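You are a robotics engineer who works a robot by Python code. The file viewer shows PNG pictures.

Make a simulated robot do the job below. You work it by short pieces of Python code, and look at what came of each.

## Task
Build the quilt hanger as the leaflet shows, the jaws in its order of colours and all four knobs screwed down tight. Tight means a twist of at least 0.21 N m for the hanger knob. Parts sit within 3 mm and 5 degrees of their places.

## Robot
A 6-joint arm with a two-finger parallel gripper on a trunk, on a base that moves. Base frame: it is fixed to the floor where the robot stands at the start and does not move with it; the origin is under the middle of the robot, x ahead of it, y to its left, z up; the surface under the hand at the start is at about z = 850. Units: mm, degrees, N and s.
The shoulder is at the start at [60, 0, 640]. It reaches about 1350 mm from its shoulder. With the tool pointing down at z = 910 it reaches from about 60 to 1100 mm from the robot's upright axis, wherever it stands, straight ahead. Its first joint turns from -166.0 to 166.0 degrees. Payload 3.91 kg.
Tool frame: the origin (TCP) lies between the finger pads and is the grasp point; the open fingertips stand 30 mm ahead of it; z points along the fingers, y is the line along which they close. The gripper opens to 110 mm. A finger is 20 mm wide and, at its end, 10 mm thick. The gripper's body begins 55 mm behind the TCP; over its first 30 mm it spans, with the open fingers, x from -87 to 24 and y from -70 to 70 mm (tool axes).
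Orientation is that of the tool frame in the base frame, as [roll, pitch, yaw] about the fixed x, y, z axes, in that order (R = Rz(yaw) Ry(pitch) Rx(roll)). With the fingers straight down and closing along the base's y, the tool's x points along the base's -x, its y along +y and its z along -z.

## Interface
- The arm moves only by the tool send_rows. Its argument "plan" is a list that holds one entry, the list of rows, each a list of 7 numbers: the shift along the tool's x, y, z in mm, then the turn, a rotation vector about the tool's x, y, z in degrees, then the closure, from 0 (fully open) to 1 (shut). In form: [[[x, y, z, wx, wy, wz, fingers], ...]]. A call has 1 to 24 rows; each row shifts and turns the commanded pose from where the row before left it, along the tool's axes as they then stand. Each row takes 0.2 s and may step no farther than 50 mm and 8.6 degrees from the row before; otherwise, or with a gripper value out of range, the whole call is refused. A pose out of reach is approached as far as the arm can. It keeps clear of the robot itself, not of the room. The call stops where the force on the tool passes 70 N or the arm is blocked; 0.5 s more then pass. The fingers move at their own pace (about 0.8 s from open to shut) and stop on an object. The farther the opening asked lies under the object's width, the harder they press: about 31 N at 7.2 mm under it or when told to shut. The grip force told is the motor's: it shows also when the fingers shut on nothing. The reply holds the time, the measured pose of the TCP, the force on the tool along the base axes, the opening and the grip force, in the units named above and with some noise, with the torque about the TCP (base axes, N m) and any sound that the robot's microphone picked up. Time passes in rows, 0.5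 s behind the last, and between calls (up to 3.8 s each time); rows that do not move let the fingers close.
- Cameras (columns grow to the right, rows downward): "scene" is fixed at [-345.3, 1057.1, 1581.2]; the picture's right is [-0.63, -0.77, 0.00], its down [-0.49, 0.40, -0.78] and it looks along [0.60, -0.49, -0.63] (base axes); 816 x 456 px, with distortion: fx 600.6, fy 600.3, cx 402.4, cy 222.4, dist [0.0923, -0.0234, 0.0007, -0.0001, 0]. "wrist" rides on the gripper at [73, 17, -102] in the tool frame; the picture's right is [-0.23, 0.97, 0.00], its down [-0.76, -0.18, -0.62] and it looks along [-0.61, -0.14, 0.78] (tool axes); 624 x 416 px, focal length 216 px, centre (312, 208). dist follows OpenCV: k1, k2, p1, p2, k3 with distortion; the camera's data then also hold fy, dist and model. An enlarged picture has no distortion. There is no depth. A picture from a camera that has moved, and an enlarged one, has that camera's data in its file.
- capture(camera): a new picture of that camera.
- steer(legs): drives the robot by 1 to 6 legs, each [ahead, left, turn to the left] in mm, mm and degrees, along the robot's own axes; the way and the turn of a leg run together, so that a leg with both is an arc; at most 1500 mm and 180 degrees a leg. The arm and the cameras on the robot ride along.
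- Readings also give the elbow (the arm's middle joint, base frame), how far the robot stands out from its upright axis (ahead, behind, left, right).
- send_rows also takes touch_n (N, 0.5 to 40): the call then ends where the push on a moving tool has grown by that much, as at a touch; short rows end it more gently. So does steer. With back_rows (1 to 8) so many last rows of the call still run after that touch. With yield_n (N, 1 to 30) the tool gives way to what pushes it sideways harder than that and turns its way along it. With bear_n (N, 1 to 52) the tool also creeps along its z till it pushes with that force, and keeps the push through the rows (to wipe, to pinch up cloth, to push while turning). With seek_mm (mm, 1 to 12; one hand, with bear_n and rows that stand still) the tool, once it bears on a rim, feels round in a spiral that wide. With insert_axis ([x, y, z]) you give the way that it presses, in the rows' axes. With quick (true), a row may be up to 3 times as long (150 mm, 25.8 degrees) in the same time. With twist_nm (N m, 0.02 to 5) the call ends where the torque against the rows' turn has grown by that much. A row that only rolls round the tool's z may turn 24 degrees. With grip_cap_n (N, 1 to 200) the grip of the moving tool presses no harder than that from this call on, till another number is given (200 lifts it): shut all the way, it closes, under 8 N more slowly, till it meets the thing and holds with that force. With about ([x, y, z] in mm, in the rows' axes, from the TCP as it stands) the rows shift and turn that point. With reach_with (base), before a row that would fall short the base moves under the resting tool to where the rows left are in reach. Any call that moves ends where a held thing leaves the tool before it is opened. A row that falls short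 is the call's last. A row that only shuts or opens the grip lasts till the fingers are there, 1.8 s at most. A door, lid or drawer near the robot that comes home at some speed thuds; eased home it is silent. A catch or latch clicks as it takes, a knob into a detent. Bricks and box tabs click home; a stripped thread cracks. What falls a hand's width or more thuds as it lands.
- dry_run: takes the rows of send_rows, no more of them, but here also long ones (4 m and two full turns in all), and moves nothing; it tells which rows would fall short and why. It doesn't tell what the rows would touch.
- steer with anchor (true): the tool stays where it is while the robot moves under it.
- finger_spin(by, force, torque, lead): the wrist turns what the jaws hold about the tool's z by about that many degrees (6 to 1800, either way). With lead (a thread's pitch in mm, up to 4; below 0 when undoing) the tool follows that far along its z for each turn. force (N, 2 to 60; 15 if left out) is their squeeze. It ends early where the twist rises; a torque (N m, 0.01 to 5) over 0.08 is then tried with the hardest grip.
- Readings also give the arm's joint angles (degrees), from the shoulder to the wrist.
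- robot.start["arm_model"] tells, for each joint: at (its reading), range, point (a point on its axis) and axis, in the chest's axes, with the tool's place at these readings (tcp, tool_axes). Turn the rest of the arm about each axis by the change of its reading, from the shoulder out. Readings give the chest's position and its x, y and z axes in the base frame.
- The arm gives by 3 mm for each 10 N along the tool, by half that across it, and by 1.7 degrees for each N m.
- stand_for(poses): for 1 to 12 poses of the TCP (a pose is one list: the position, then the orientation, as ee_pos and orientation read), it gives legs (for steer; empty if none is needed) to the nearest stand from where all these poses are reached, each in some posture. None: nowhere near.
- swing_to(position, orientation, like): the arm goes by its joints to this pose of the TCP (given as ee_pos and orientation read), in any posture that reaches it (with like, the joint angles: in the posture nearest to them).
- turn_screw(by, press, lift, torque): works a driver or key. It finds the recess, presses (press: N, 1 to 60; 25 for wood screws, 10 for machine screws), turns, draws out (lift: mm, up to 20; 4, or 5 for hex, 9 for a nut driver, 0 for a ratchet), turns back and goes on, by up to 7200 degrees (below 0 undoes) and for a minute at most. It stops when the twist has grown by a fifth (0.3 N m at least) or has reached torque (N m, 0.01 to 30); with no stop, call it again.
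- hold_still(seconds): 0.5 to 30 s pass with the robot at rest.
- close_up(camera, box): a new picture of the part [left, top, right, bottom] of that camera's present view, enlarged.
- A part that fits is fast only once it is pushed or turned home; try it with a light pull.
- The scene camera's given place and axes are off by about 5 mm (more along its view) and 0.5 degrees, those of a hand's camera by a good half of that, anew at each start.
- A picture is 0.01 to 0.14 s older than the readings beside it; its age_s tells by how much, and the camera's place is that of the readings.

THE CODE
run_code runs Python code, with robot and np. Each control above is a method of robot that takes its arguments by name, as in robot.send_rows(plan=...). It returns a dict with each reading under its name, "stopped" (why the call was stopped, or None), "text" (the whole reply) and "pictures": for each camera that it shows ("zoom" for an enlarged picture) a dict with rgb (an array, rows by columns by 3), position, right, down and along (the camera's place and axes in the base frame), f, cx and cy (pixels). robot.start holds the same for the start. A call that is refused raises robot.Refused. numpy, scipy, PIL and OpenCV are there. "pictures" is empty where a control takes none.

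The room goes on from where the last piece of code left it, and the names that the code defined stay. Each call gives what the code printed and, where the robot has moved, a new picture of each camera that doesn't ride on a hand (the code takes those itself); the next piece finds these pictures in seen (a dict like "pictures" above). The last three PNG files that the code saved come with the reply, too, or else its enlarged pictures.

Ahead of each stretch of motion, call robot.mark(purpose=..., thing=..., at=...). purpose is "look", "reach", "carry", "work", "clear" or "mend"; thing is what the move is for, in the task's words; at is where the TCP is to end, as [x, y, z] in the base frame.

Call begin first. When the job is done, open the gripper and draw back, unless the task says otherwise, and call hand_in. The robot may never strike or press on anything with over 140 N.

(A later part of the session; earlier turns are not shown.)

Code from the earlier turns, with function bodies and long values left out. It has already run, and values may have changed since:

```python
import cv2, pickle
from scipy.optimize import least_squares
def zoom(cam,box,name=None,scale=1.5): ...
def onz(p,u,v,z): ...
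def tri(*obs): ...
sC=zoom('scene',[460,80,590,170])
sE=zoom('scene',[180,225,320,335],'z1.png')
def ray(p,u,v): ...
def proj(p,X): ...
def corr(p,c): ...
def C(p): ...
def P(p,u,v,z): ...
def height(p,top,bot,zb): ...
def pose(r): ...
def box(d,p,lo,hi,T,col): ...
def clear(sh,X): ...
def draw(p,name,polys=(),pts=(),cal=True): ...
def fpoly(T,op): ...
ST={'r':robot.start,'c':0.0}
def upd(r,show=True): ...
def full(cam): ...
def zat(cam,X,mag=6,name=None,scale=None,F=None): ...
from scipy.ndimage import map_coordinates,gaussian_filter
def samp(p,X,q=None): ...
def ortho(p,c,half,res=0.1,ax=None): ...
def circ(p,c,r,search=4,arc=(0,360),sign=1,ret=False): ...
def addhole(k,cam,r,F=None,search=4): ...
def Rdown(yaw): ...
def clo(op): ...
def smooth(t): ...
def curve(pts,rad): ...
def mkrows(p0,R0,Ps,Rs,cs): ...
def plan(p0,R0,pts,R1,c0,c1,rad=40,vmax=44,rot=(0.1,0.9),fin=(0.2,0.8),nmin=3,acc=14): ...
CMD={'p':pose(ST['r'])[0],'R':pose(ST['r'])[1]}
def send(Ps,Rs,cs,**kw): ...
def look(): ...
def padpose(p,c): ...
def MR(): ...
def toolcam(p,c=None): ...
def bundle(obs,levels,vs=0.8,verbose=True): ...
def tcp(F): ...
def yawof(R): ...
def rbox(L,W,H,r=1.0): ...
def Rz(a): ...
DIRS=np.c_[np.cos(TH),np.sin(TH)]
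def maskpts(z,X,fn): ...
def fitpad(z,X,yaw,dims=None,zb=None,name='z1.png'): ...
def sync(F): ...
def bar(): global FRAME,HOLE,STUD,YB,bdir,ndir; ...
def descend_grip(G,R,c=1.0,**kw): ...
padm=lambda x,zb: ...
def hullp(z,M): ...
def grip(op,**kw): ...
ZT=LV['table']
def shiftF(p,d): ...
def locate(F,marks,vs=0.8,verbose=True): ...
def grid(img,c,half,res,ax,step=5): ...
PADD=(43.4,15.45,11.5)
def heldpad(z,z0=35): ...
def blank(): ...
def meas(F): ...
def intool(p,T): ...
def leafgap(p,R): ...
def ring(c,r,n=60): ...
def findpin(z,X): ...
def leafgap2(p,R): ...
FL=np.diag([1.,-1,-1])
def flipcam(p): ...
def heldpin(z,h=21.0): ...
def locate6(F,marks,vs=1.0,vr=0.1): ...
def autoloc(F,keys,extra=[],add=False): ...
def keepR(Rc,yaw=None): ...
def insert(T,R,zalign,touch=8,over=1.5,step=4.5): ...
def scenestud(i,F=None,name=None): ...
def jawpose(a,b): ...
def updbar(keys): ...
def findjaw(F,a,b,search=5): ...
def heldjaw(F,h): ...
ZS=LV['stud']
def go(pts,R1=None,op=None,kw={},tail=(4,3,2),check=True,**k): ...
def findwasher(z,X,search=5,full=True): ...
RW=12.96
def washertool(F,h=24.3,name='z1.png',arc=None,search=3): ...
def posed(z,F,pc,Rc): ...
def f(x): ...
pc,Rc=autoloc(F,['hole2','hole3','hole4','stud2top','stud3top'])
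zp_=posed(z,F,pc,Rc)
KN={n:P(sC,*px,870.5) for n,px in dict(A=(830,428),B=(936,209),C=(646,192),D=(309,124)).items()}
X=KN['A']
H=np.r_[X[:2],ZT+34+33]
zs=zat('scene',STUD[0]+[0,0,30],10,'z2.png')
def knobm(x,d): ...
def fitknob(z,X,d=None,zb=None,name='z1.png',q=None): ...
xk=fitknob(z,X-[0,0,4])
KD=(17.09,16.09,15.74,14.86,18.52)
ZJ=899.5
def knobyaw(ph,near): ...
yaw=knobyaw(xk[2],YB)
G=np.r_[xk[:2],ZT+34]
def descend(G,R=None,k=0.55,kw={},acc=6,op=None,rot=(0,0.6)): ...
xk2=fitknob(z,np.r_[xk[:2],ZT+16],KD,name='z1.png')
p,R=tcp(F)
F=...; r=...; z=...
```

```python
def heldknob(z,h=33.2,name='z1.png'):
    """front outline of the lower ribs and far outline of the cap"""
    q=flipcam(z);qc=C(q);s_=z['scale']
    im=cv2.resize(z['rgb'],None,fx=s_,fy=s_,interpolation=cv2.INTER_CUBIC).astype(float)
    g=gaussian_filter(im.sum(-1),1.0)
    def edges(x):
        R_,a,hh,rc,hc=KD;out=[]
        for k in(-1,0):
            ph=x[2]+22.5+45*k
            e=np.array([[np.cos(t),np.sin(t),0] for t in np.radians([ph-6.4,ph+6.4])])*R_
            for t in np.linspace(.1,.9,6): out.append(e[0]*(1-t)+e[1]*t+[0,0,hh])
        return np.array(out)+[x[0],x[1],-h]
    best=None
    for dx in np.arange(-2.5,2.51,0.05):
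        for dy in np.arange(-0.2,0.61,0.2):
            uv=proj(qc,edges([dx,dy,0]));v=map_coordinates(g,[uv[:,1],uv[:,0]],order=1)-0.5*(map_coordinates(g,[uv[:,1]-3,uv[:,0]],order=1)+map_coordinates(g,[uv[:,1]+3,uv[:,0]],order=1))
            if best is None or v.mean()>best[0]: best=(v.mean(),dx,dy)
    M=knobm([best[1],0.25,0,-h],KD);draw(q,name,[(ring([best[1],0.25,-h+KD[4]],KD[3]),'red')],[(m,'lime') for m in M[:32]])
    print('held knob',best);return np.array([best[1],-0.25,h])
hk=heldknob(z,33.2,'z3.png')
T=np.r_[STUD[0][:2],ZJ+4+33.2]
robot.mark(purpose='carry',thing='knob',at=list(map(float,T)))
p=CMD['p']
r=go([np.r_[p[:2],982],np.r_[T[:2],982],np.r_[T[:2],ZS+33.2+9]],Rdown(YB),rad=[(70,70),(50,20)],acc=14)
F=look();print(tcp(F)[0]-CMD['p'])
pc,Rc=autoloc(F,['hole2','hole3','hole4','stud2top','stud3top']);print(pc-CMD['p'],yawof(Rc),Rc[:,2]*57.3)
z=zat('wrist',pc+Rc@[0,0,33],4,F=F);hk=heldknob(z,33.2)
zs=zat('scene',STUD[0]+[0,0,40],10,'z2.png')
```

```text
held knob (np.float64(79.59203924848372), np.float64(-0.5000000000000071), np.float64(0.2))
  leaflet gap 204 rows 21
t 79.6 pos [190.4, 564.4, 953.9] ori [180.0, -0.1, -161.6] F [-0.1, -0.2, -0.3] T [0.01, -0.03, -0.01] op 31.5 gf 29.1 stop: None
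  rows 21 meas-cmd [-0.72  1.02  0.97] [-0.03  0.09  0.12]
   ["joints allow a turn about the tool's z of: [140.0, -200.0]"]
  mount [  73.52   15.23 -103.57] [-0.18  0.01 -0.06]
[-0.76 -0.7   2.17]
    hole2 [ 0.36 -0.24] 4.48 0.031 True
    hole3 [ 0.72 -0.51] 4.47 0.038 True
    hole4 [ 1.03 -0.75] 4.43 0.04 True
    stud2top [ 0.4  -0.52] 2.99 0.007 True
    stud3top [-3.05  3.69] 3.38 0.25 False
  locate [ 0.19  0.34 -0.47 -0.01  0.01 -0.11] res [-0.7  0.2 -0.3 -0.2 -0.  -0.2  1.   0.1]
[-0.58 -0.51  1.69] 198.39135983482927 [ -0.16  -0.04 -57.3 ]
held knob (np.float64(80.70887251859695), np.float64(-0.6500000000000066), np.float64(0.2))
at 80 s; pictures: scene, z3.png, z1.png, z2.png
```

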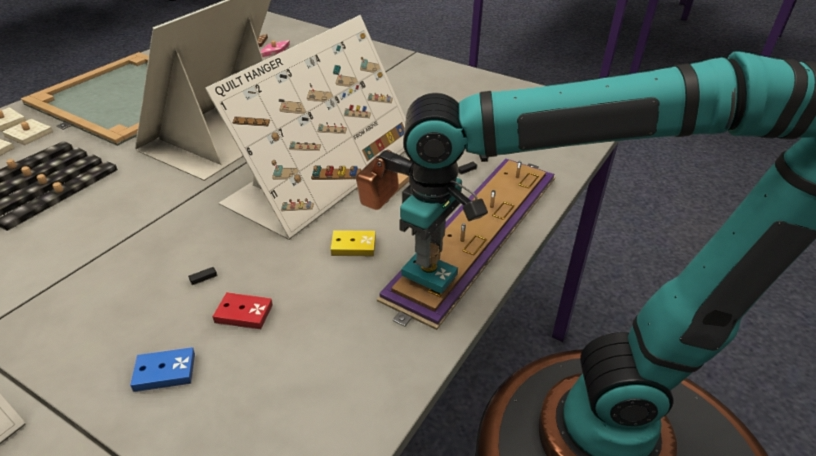

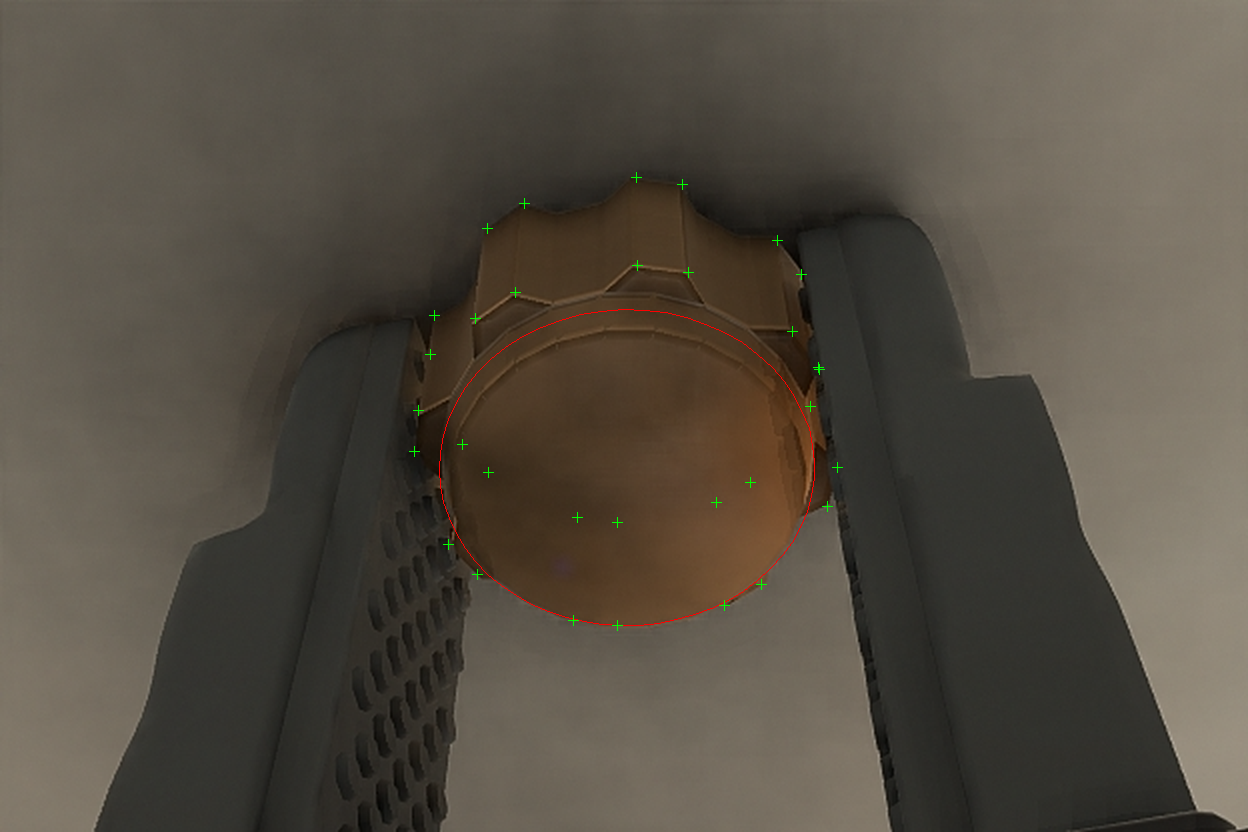

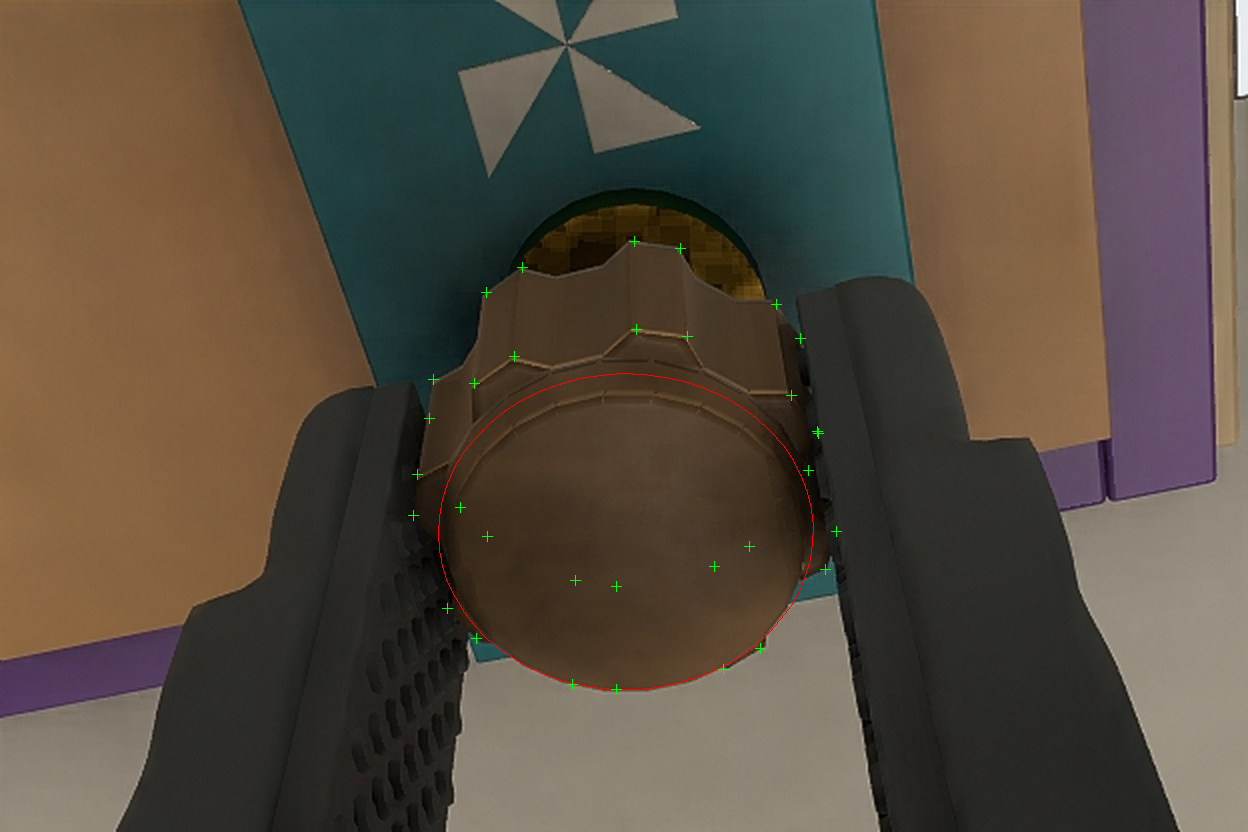

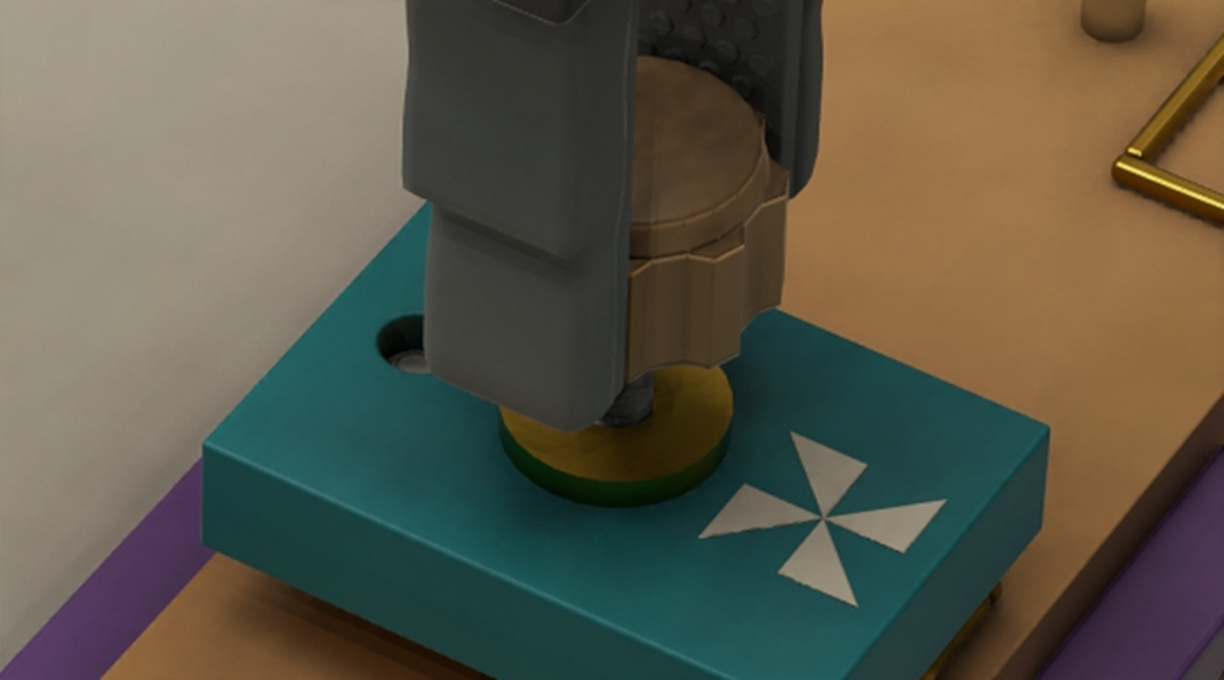

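```python
star_prev=onz(zp_,536,17,ZJ);stud_prev=onz(zp_,630,467,ZS)
star_now=onz(posed(z,F,pc,Rc),567,44,ZJ);print(star_prev,star_now,P(zs,824,518,ZJ))
St=0.5*(STUD[0][:2]+stud_prev[:2]+star_now[:2]-star_prev[:2]);print(St,STUD[0])
hk=np.array([-0.55,-0.35,33.2]);CMD['p'],CMD['R']=pc,Rc
T=np.r_[St,0]-Rc@hk;T[2]=ZS+33.2-3;print(T-pc)
r=insert(T,Rc,ZS+33.2+2,touch=5,over=4,step=3)
F=look();pc,Rc=autoloc(F,['hole2','hole3','hole4','stud2top'])
K=pc+Rc@hk;print('knob bottom - stud top',K-np.r_[St,ZS],Rc[:,2]*57.3)
z=zat('wrist',pc+Rc@[0,0,33],4,F=F);heldknob(z,33.2)
zs=zat('scene',STUD[0]+[0,0,40],10,'z2.png')
```

```text
[165.77 555.56 899.5 ] [165.72 555.52 899.5 ] [165.9  554.91 899.5 ]
[191.06 563.43] [191.12 563.38 871.87]
[ -0.03   0.74 -13.69]
t 81.4 pos [190.8, 565.6, 941.5] ori [180.0, -0.1, -161.6] F [1.7, -0.5, -0.3] T [-0.02, -0.05, 0.02] op 30.9 gf 28.3 stop: stopped in row 6: the force on the tool changed by as much as was asked; the commanded pose now lies on the row's line, as far along as the tool got
  rows 6 meas-cmd [0.28 1.99 4.57] [ 0.01 -0.07  0.01]
   ["joints allow a turn about the tool's z of: [140.0, -200.0]", "stopped in row 6: the force on the tool changed by as much as was asked; the commanded pose now lies on the row's line, as far along as the tool got"]
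  mount [  73.33   14.53 -101.67] [-0.1  -0.19  0.04]
    hole2 [-0.44 -0.28] 4.45 0.033 True
    hole3 [-0.61  0.04] 4.45 0.02 True
    hole4 [-0.82  0.31] 4.4 0.053 True
    stud2top [-0.49 -0.19] 2.96 0.007 True
  locate [ 0.14  0.46  0.29 -0.02 -0.01  0.02] res [ 0.2 -0.2 -0.6 -0.2  0.2  0.2  0.2  0.2]
knob bottom - stud top [ 1.3  -0.05 -2.57] [  0.06  -0.06 -57.3 ]
held knob (np.float64(60.39262726970253), np.float64(0.1999999999999904), np.float64(0.2))
at 81 s; pictures: scene, z1.png, z2.png
```

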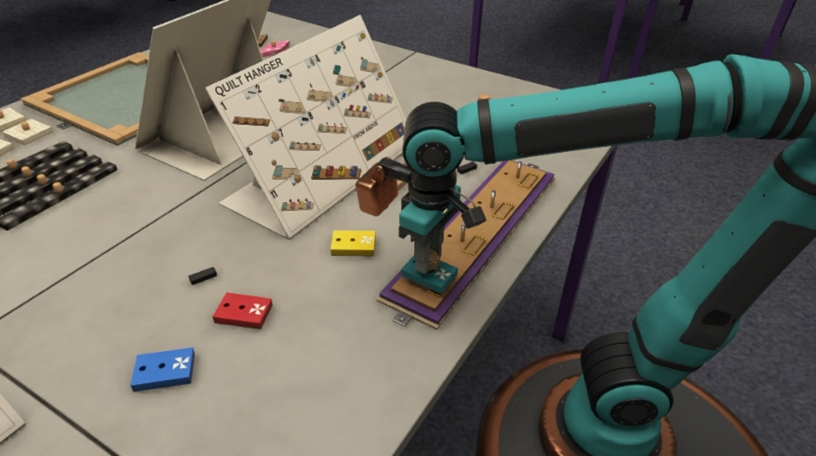

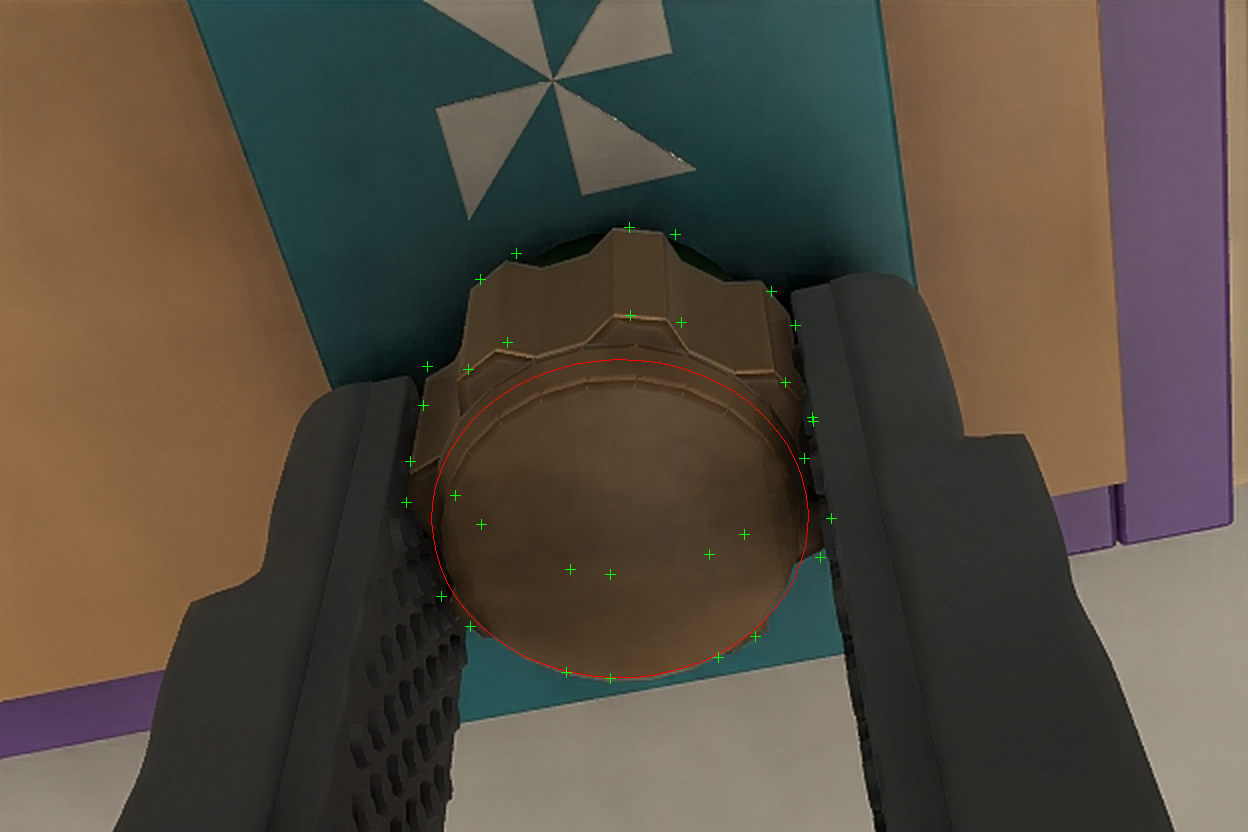

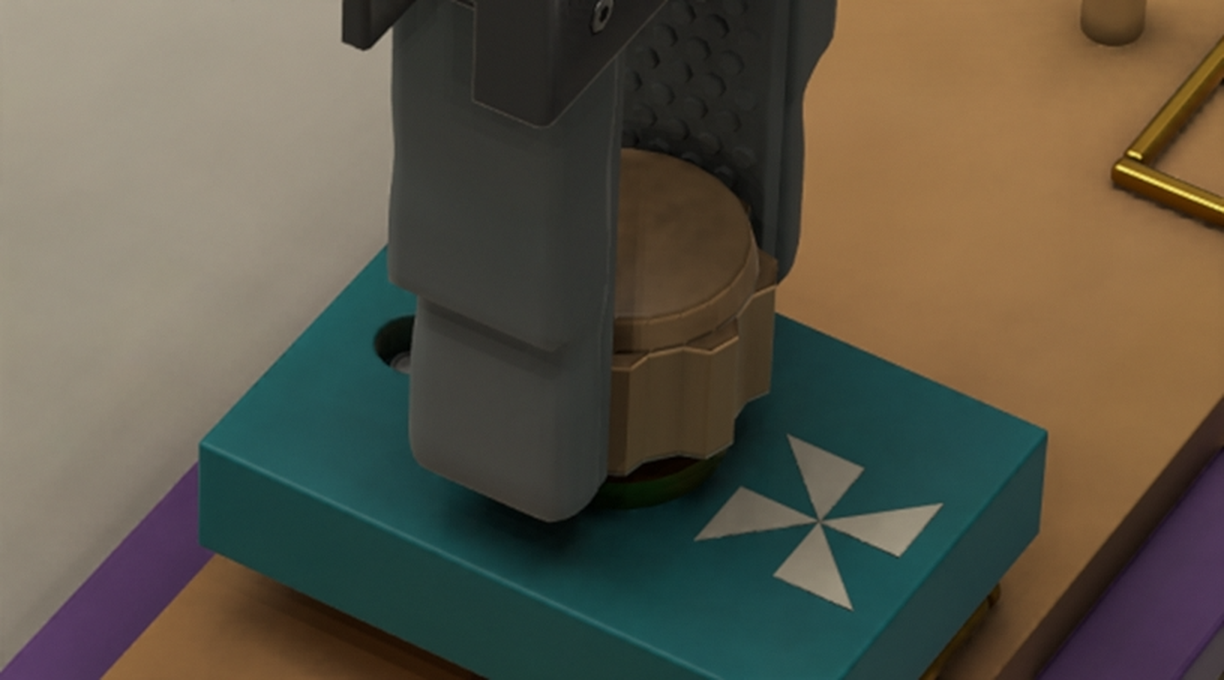

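```python
def show(r):
    upd(r);ex=[l for l in r['text'].split('\n') if l.split(':')[0] not in('t','ee_pos','orientation','contact_force','ft_torque','opening','grip_force','elbow','robot x, y, heading','stands out','chest position','chest axes')];print('  ',ex);return r
robot.mark(purpose='work',thing='knob',at=[float(pc[0]),float(pc[1]),float(ZJ+4+33.2)])
c=ST['c']
rows=[[0,0,0,0,0,0,c]]+[[0,0,0,0,0,a,c] for a in(8,16,20,20,20,20,16,8)]
r=show(robot.send_rows(plan=[rows],bear_n=4,twist_nm=0.15))
F=look();print(meas(F)[0])
zs=zat('scene',STUD[0]+[0,0,40],10,'z2.png')
p,R=tcp(F);z=zat('wrist',p+R@[0,0,33],4,F=F);heldknob(z,33.2)
```

```text
t 84.0 pos [189.0, 563.5, 940.9] ori [-179.9, 0.1, 70.6] F [-1.9, -6.9, 5.5] T [-0.17, 0.15, 0.04] op 30.9 gf 28.4 stop: None
   ['joint angles: [-47.8, -21.4, 0.0, 122.7, -0.1, 78.7, 157.2]', "joints allow a turn about the tool's z of: [10.0, -330.0]"]
  mount [  74.06   17.36 -103.26] [-0.21 -0.03 -0.  ]
[189.53 564.06 941.5 ]
held knob (np.float64(56.04046351542405), np.float64(0.14999999999999059), np.float64(0.4000000000000001))
at 84 s; pictures: scene, z2.png, z1.png
```

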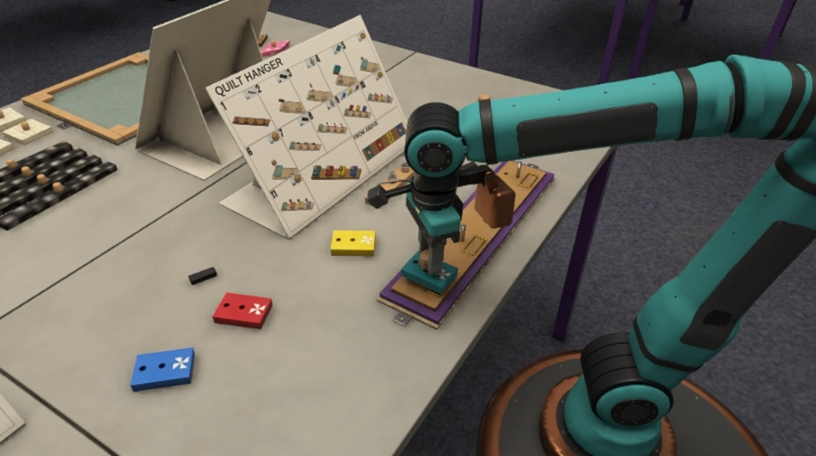

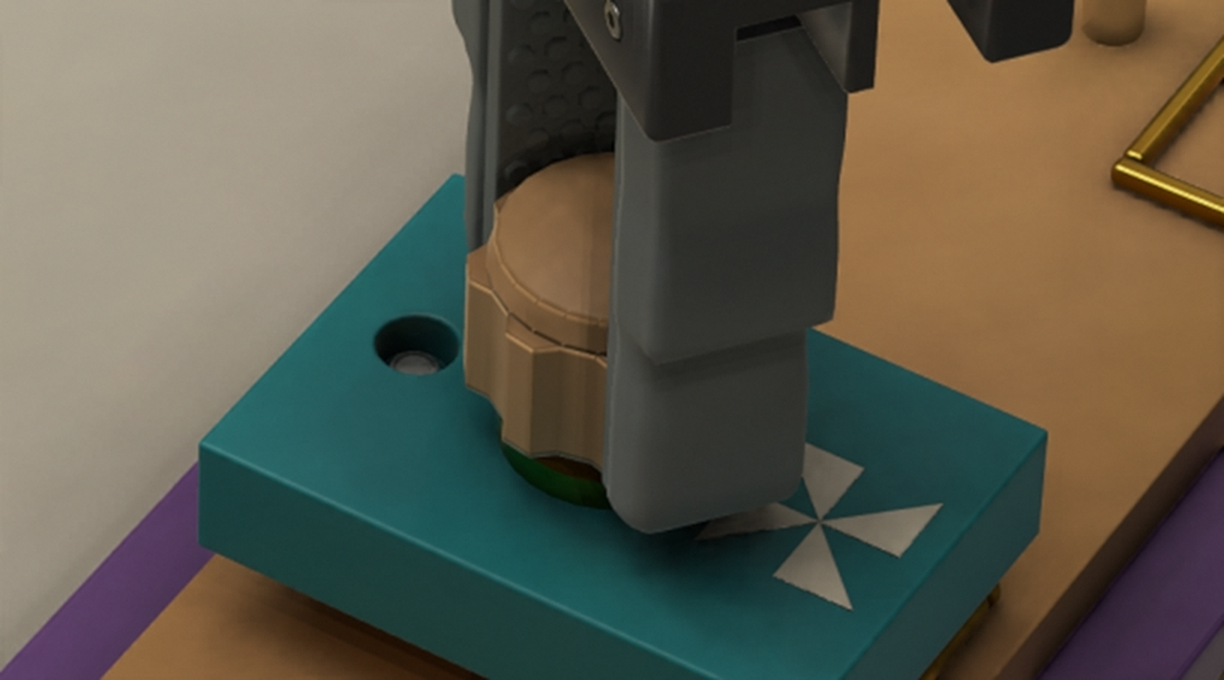

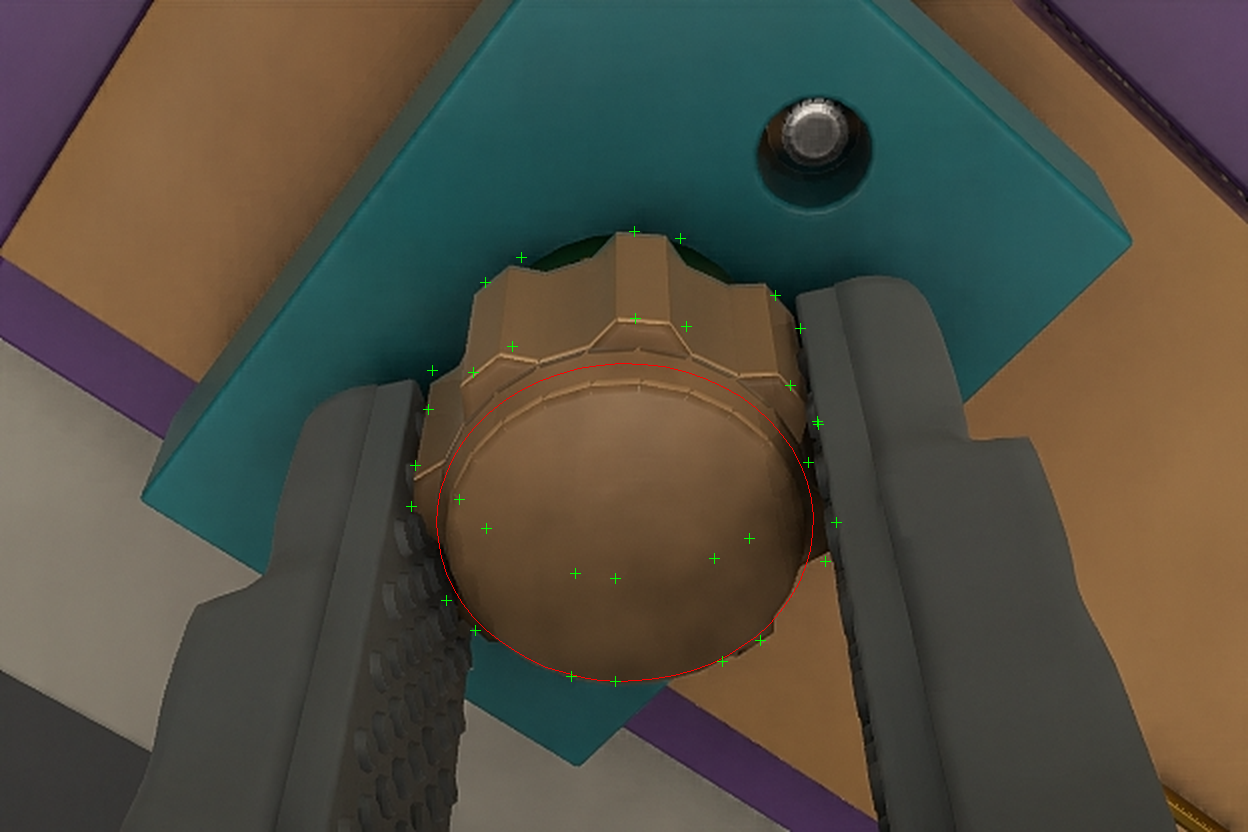

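```python
def ease(k=0.13,minf=3):
    r=ST['r'];f=np.array(r['contact_force']);f[2]=0
    if np.linalg.norm(f)<minf: return r
    p,R=pose(r);d=R.T@(f*k)
    return show(robot.send_rows(plan=[[[float(d[0]),float(d[1]),0,0,0,0,ST['c']]]]))
ease()
r=show(robot.finger_spin(by=1800,force=15,torque=0.32,lead=1.25))
F=look();print(meas(F)[0])
zs=zat('scene',STUD[0]+[0,0,40],10,'z2.png')
p,R=tcp(F);z=zat('wrist',p+R@[0,0,33],4,'z1.png',F=F)
```

```text
t 84.3 pos [189.0, 563.5, 940.9] ori [-179.9, 0.1, 70.5] F [-1.9, -6.7, 3.3] T [-0.19, 0.13, 0.0] op 30.9 gf 27.9 stop: None
   ['joint angles: [-47.8, -21.4, 0.0, 122.7, -0.1, 78.7, 157.2]', "joints allow a turn about the tool's z of: [10.0, -330.0]"]
t 142.8 pos [191.0, 564.6, 938.0] ori [179.5, 0.2, 80.6] F [0.6, -0.1, 0.1] T [0.0, -0.02, -0.02] op 48.7 gf 0.0 stop: None
   ['mean force: [-0.23, -0.67, -0.1]', 'joint angles: [-48.1, -21.3, 0.0, 123.0, -0.6, 78.2, 147.6]', 'fingers rolled: 890.0', 'strokes: 6']
  mount [  73.29   15.97 -102.62] [-0.11 -0.11 -0.05]
[190.36 564.81 938.26]
at 143 s; pictures: scene, z2.png, z1.png
```

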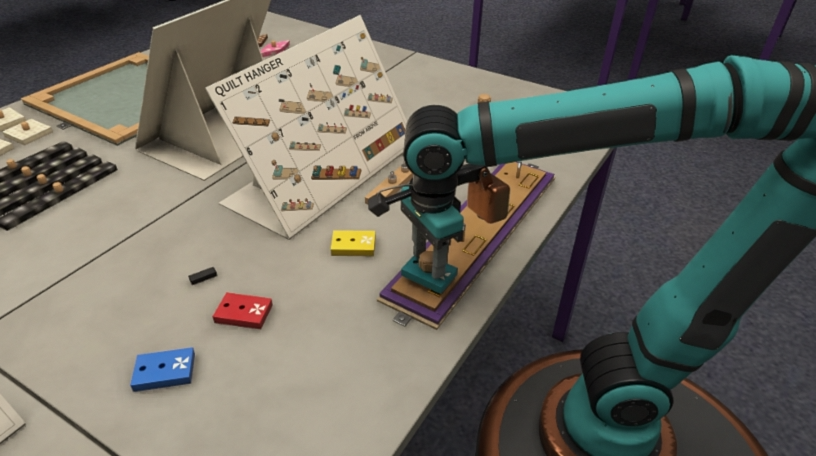

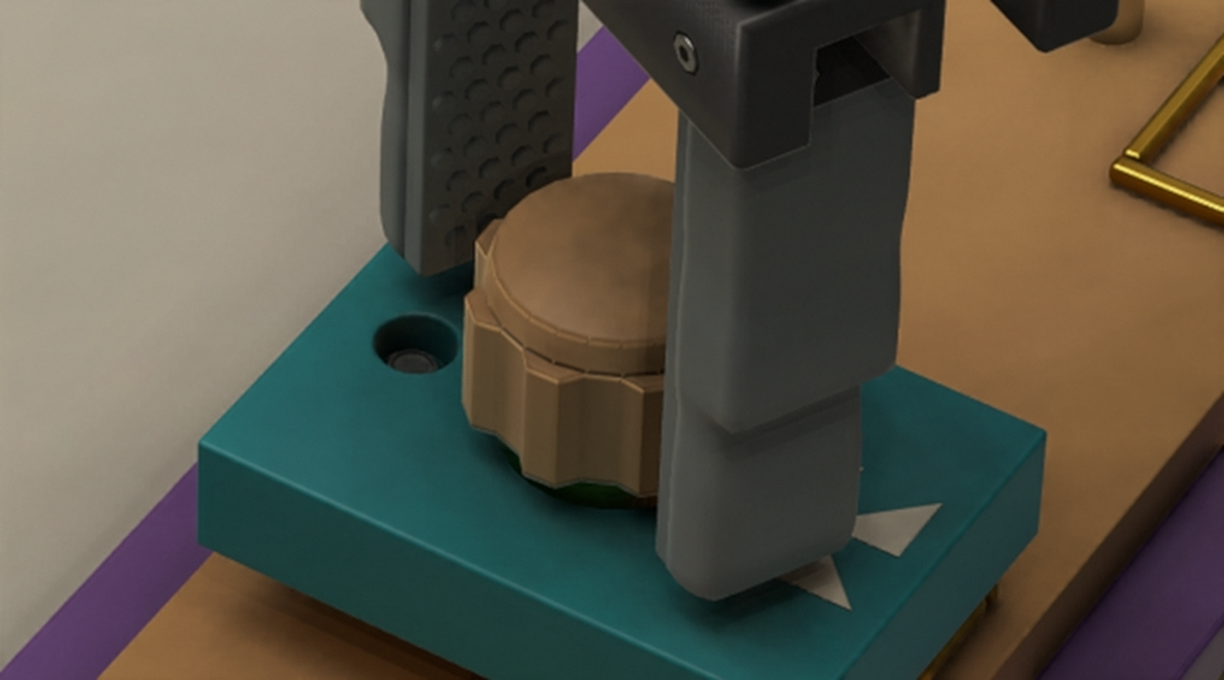

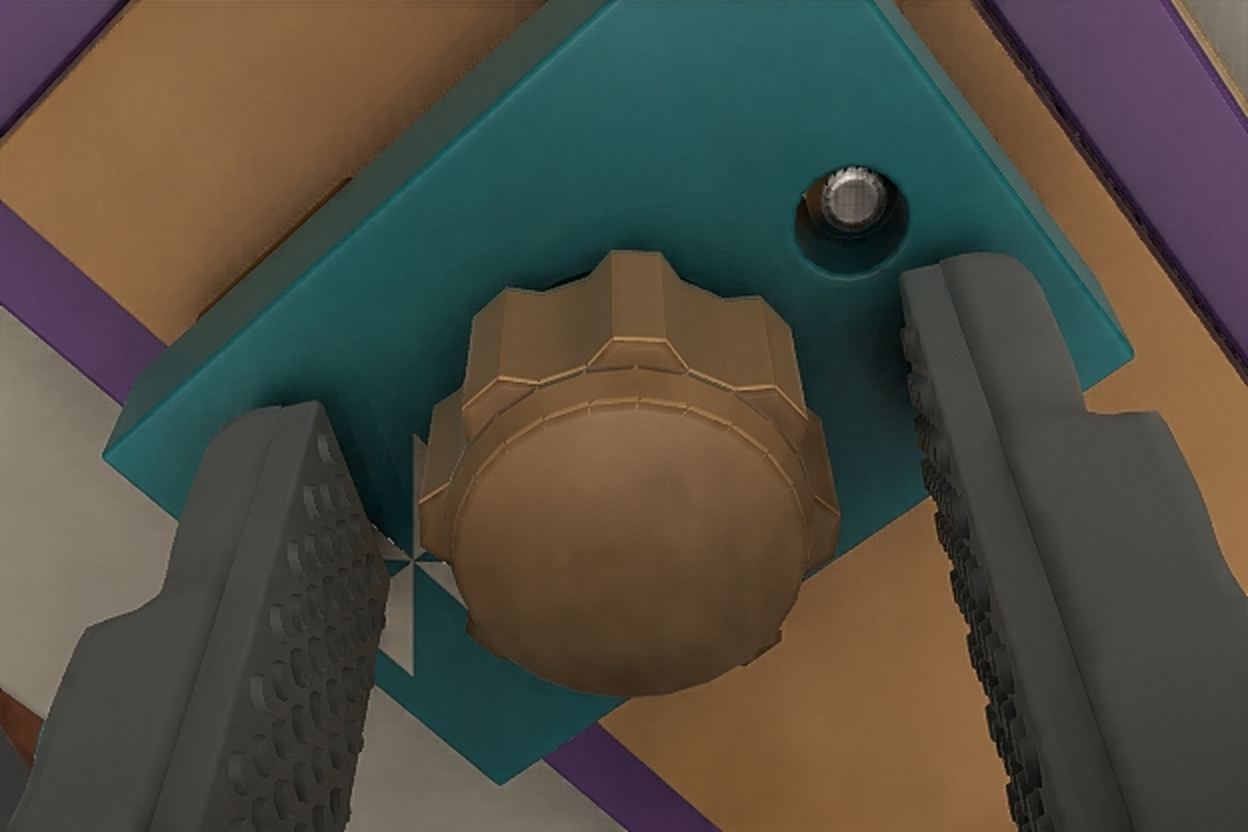

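```python
r=show(robot.finger_spin(by=720,force=15,torque=0.32,lead=1.25));print(r['text'])
F=look();print(meas(F)[0])
zs=zat('scene',STUD[0]+[0,0,40],10,'z2.png')
p,R=tcp(F);z=zat('wrist',p+R@[0,0,33],4,'z1.png',F=F)
```

```text
t 197.1 pos [188.7, 564.2, 937.2] ori [-179.7, 0.3, -133.5] F [0.2, 0.8, 0.0] T [-0.01, 0.01, 0.02] op 48.4 gf 0.0 stop: the twist at the wrist rose to the torque asked for
   ['mean force: [0.06, 0.06, -0.04]', 'joint angles: [-48.1, -21.5, 0.0, 123.2, -0.5, 77.9, 1.6]', 'fingers rolled: 571.0', 'strokes: 6', 'stopped: the twist at the wrist rose to the torque asked for']
t: 197.1
ee_pos: [188.7, 564.2, 937.2]
orientation: [-179.7, 0.3, -133.5]
contact_force: [0.2, 0.8, 0.0]
mean force: [0.06, 0.06, -0.04]
ft_torque: [-0.01, 0.01, 0.02]
opening: 48.4
grip_force: 0.0
joint angles: [-48.1, -21.5, 0.0, 123.2, -0.5, 77.9, 1.6]
elbow: [-179.9, 158.9, 1208.7]
robot x, y, heading: [-125.2, 287.7, -0.0]
stands out: [428.0, 305.0, 388.0, 305.0]
chest position: [-60.4, 288.2, 640.0]
chest axes: [[1.0, -0.0004, -0.0011], [0.0004, 1.0, -0.0002], [0.0011, 0.0002, 1.0]]
fingers rolled: 571.0
strokes: 6
stopped: the twist at the wrist rose to the torque asked for
  mount [  72.16   16.36 -103.17] [-0.05 -0.06  0.07]
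[189.49 564.19 937.79]
at 197 s; pictures: scene, z2.png, z1.png
```

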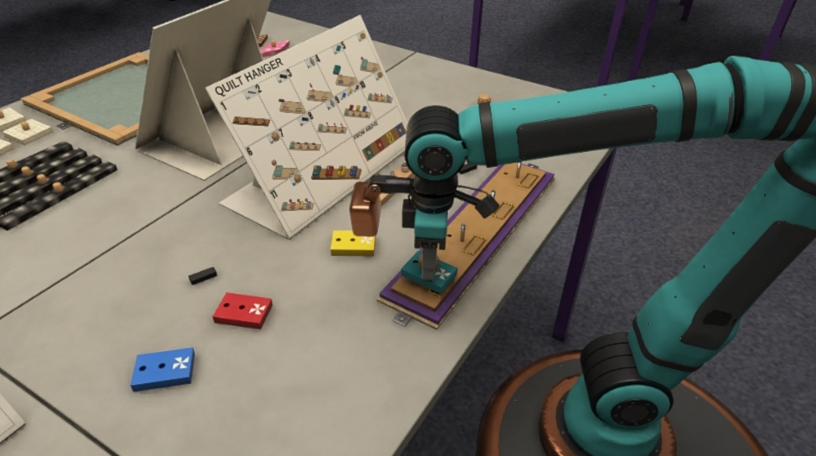

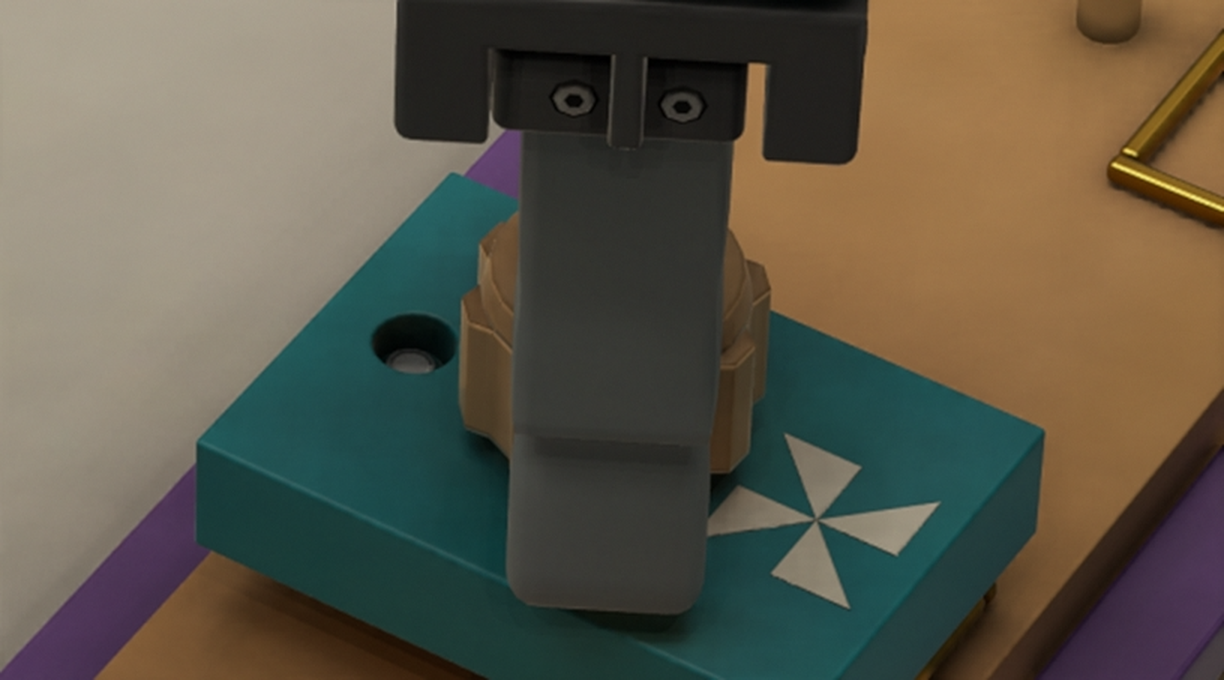

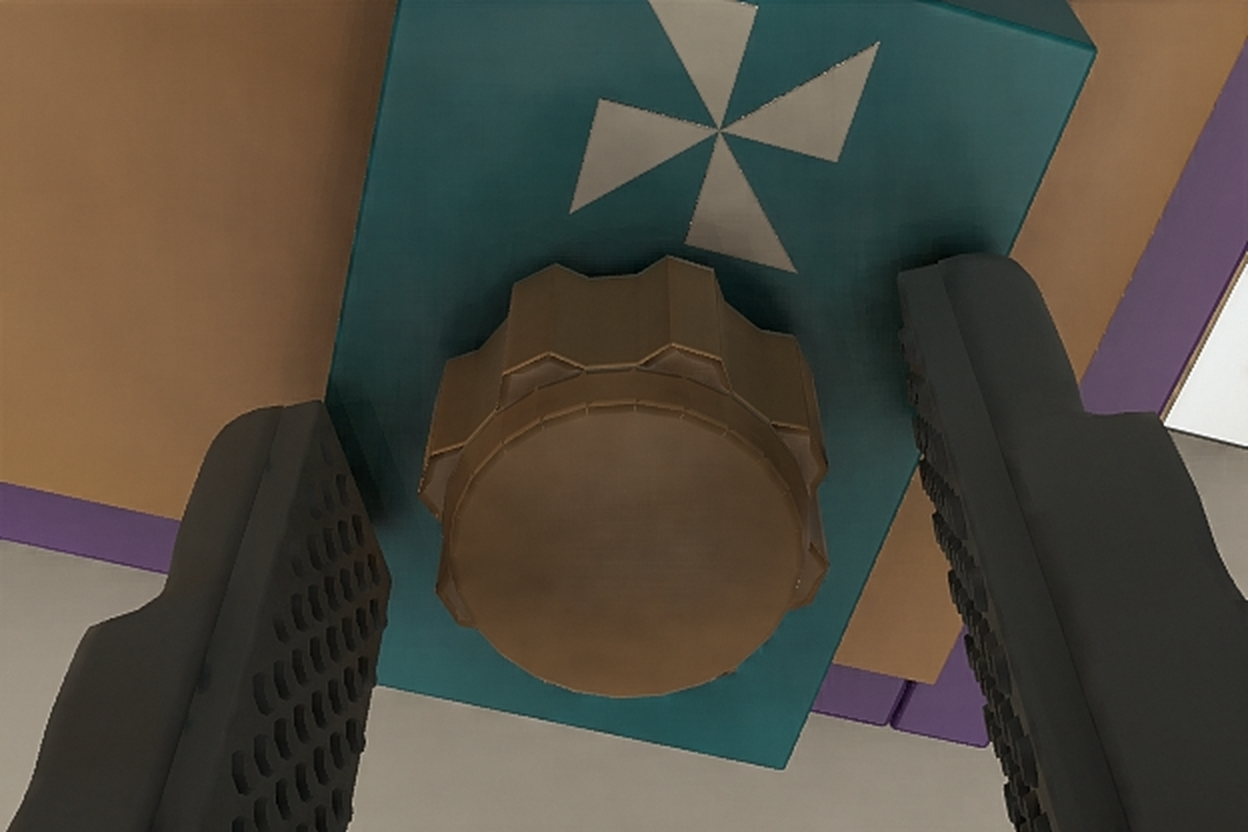

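```python
def heldpad(z,z0,name='z1.png'):
    q=toolcam(z);s_=z['scale'];im=cv2.resize(z['rgb'],None,fx=s_,fy=s_,interpolation=cv2.INTER_CUBIC).astype(float).mean(-1)
    def mod(x): return rbox(*PADD)@FL@Rz(x[1]).T+[x[0],-0.2,z0]
    x=np.array([0,0.])
    for it,w in enumerate((30,6)):
        E=[]
        for sx,zz in((1,0),(-1,-PADD[2])):
            for yy in np.linspace(-17,17,18):
                c=proj(q,Rz(x[1])@np.array([sx*(PADD[1]/2-.3),yy,zz+(-.3 if zz==0 else .3)])+[x[0],-0.2,z0])
                t=np.arange(-w,w+.1,.25);nn=np.array([-.2,-.98])*sx
                g=map_coordinates(im,[c[1]+t*nn[1],c[0]+t*nn[0]],order=1);lo=g[:6].mean();hi=g[-6:].mean()
                if hi-lo>15: E.append(c+nn*t[np.argmax(g>(lo+hi)/2)])
        def f(x):
            hull=cv2.convexHull(proj(q,mod(x)).astype(np.float32));return np.array([cv2.pointPolygonTest(hull,(float(e[0]),float(e[1])),True) for e in E])
        s=least_squares(f,x,loss='soft_l1',jac=lambda x:np.stack([(f(x+h)-f(x-h))/0.04 for h in np.eye(2)*0.02],1));x=s.x
    M=mod(x);h=cv2.convexHull(proj(q,M).astype(np.float32),returnPoints=False)[:,0]
    draw(q,name,[(M[np.r_[h,h[0]]],'red')],cal=False);print('held pad',x,len(E),np.abs(s.fun).mean().round(2));return np.array([x[0],-0.2,z0]),x[1]
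SH=np.array([-60.3,288.5,0])
def slant(T,frm,m=3.0):
    rr=np.r_[(T-SH)[:2],0];rr/=np.linalg.norm(rr);t=np.array([-rr[1],rr[0],0])
    return m*(-rr+t*np.sign((T-frm)[:2]@t[:2]))
def go(pts,R1=None,op=None,kw={},tail=(4,3,2),lat=np.zeros(3),check=True,**k):
    """the last point is reached by a few slow rows down, which also cover the level shift lat"""
    R1=CMD['R'] if R1 is None else R1
    pts=[np.array(p,float) for p in pts];E=pts[-1].copy();pts[-1]=E+[0,0,sum(tail)]-lat;pts[-2]=pts[-2]-lat
    Ps,Rs,cs=plan(CMD['p'],CMD['R'],pts,R1,ST['c'],ST['c'] if op is None else clo(op),**k)
    n=len(tail);Ps=list(Ps)+[pts[-1]+(E-pts[-1])*a for a in np.cumsum(tail)/max(sum(tail),1e-9)];Rs=list(Rs)+[Rs[-1]]*n;cs=list(cs)+[cs[-1]]*n
    g=min(leafgap2(a,b) for a,b in zip(Ps,Rs));print('  leaflet gap',round(g),'rows',len(Ps))
    assert g>15 or not check
    return send(Ps,Rs,cs,**kw)
def mark(purpose,thing,at): robot.mark(purpose=purpose,thing=thing,at=[round(float(a),1) for a in at])
PADS={'B':padpose(sE,[(236,314),(386,256),(403,285),(253,344)]),'C':(np.array([412.2,259.7,860]),174.0),'D':(np.array([429.3,194.9,860]),236.1)}
PADS['B']=(PADS['B'][0]-[1.7,1.4,0],PADS['B'][1]);print(PADS['B'])
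CMD['p'],CMD['R']=meas(F);ST['c']=clo(48.4)
X,yaw=PADS['B'];H=np.r_[X[:2],ZT+35+24]
mark('reach','pad',np.r_[X[:2],ZT+35])
r=go([np.r_[CMD['p'][:2],990],np.r_[X[:2],990],H],Rdown(yaw),op=66,rad=[(28,45),(110,60)],fin=(0.25,0.7),rot=(0.2,0.85),acc=13)
F=look();print(tcp(F)[0]-CMD['p'])
z=zat('wrist',X,4,F=F);x=fitpad(z,X,yaw)
updbar(['hole2','hole3','hole4'])
zs=zat('scene',STUD[0]+[0,0,35],10,'z2.png')
xk=[*STUD[0][:2],0,ZJ+4]
draw(zs,'z2.png',[(ring(np.r_[STUD[0][:2],ZJ+4+h],rr),'red') for h,rr in((0,17.09),(15.74,17.09))])
```

```text
(array([454.25, 847.55, 861.  ]), np.float64(174.36609428335856))
  leaflet gap 52 rows 17
t 201.4 pos [454.5, 848.9, 904.0] ori [-179.9, 0.2, 174.7] F [-0.3, 0.2, -0.3] T [-0.01, 0.01, -0.02] op 66.4 gf 0.1 stop: None
  rows 17 meas-cmd [ 0.25  1.35 -3.58] [-0.12 -0.19  0.33]
   ["joints allow a turn about the tool's z of: [120.0, -220.0]"]
  mount [  73.19   16.4  -103.48] [-0.2  -0.07  0.16]
[-0.01  0.68 -2.39]
pad [455.52 846.62 173.28  43.6   15.44  11.56] rms 0.59
    hole2 [0.15 0.28] 4.44 0.03 True
    hole3 [0.1 0.3] 4.43 0.005 True
    hole4 [-0.02  0.41] 4.4 0.041 True
  bar [ 0.14  0.34 -0.03] [-0.01  0.07 -0.02  0.02  0.04 -0.1 ]
at 201 s; pictures: scene, z1.png, z2.png
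```

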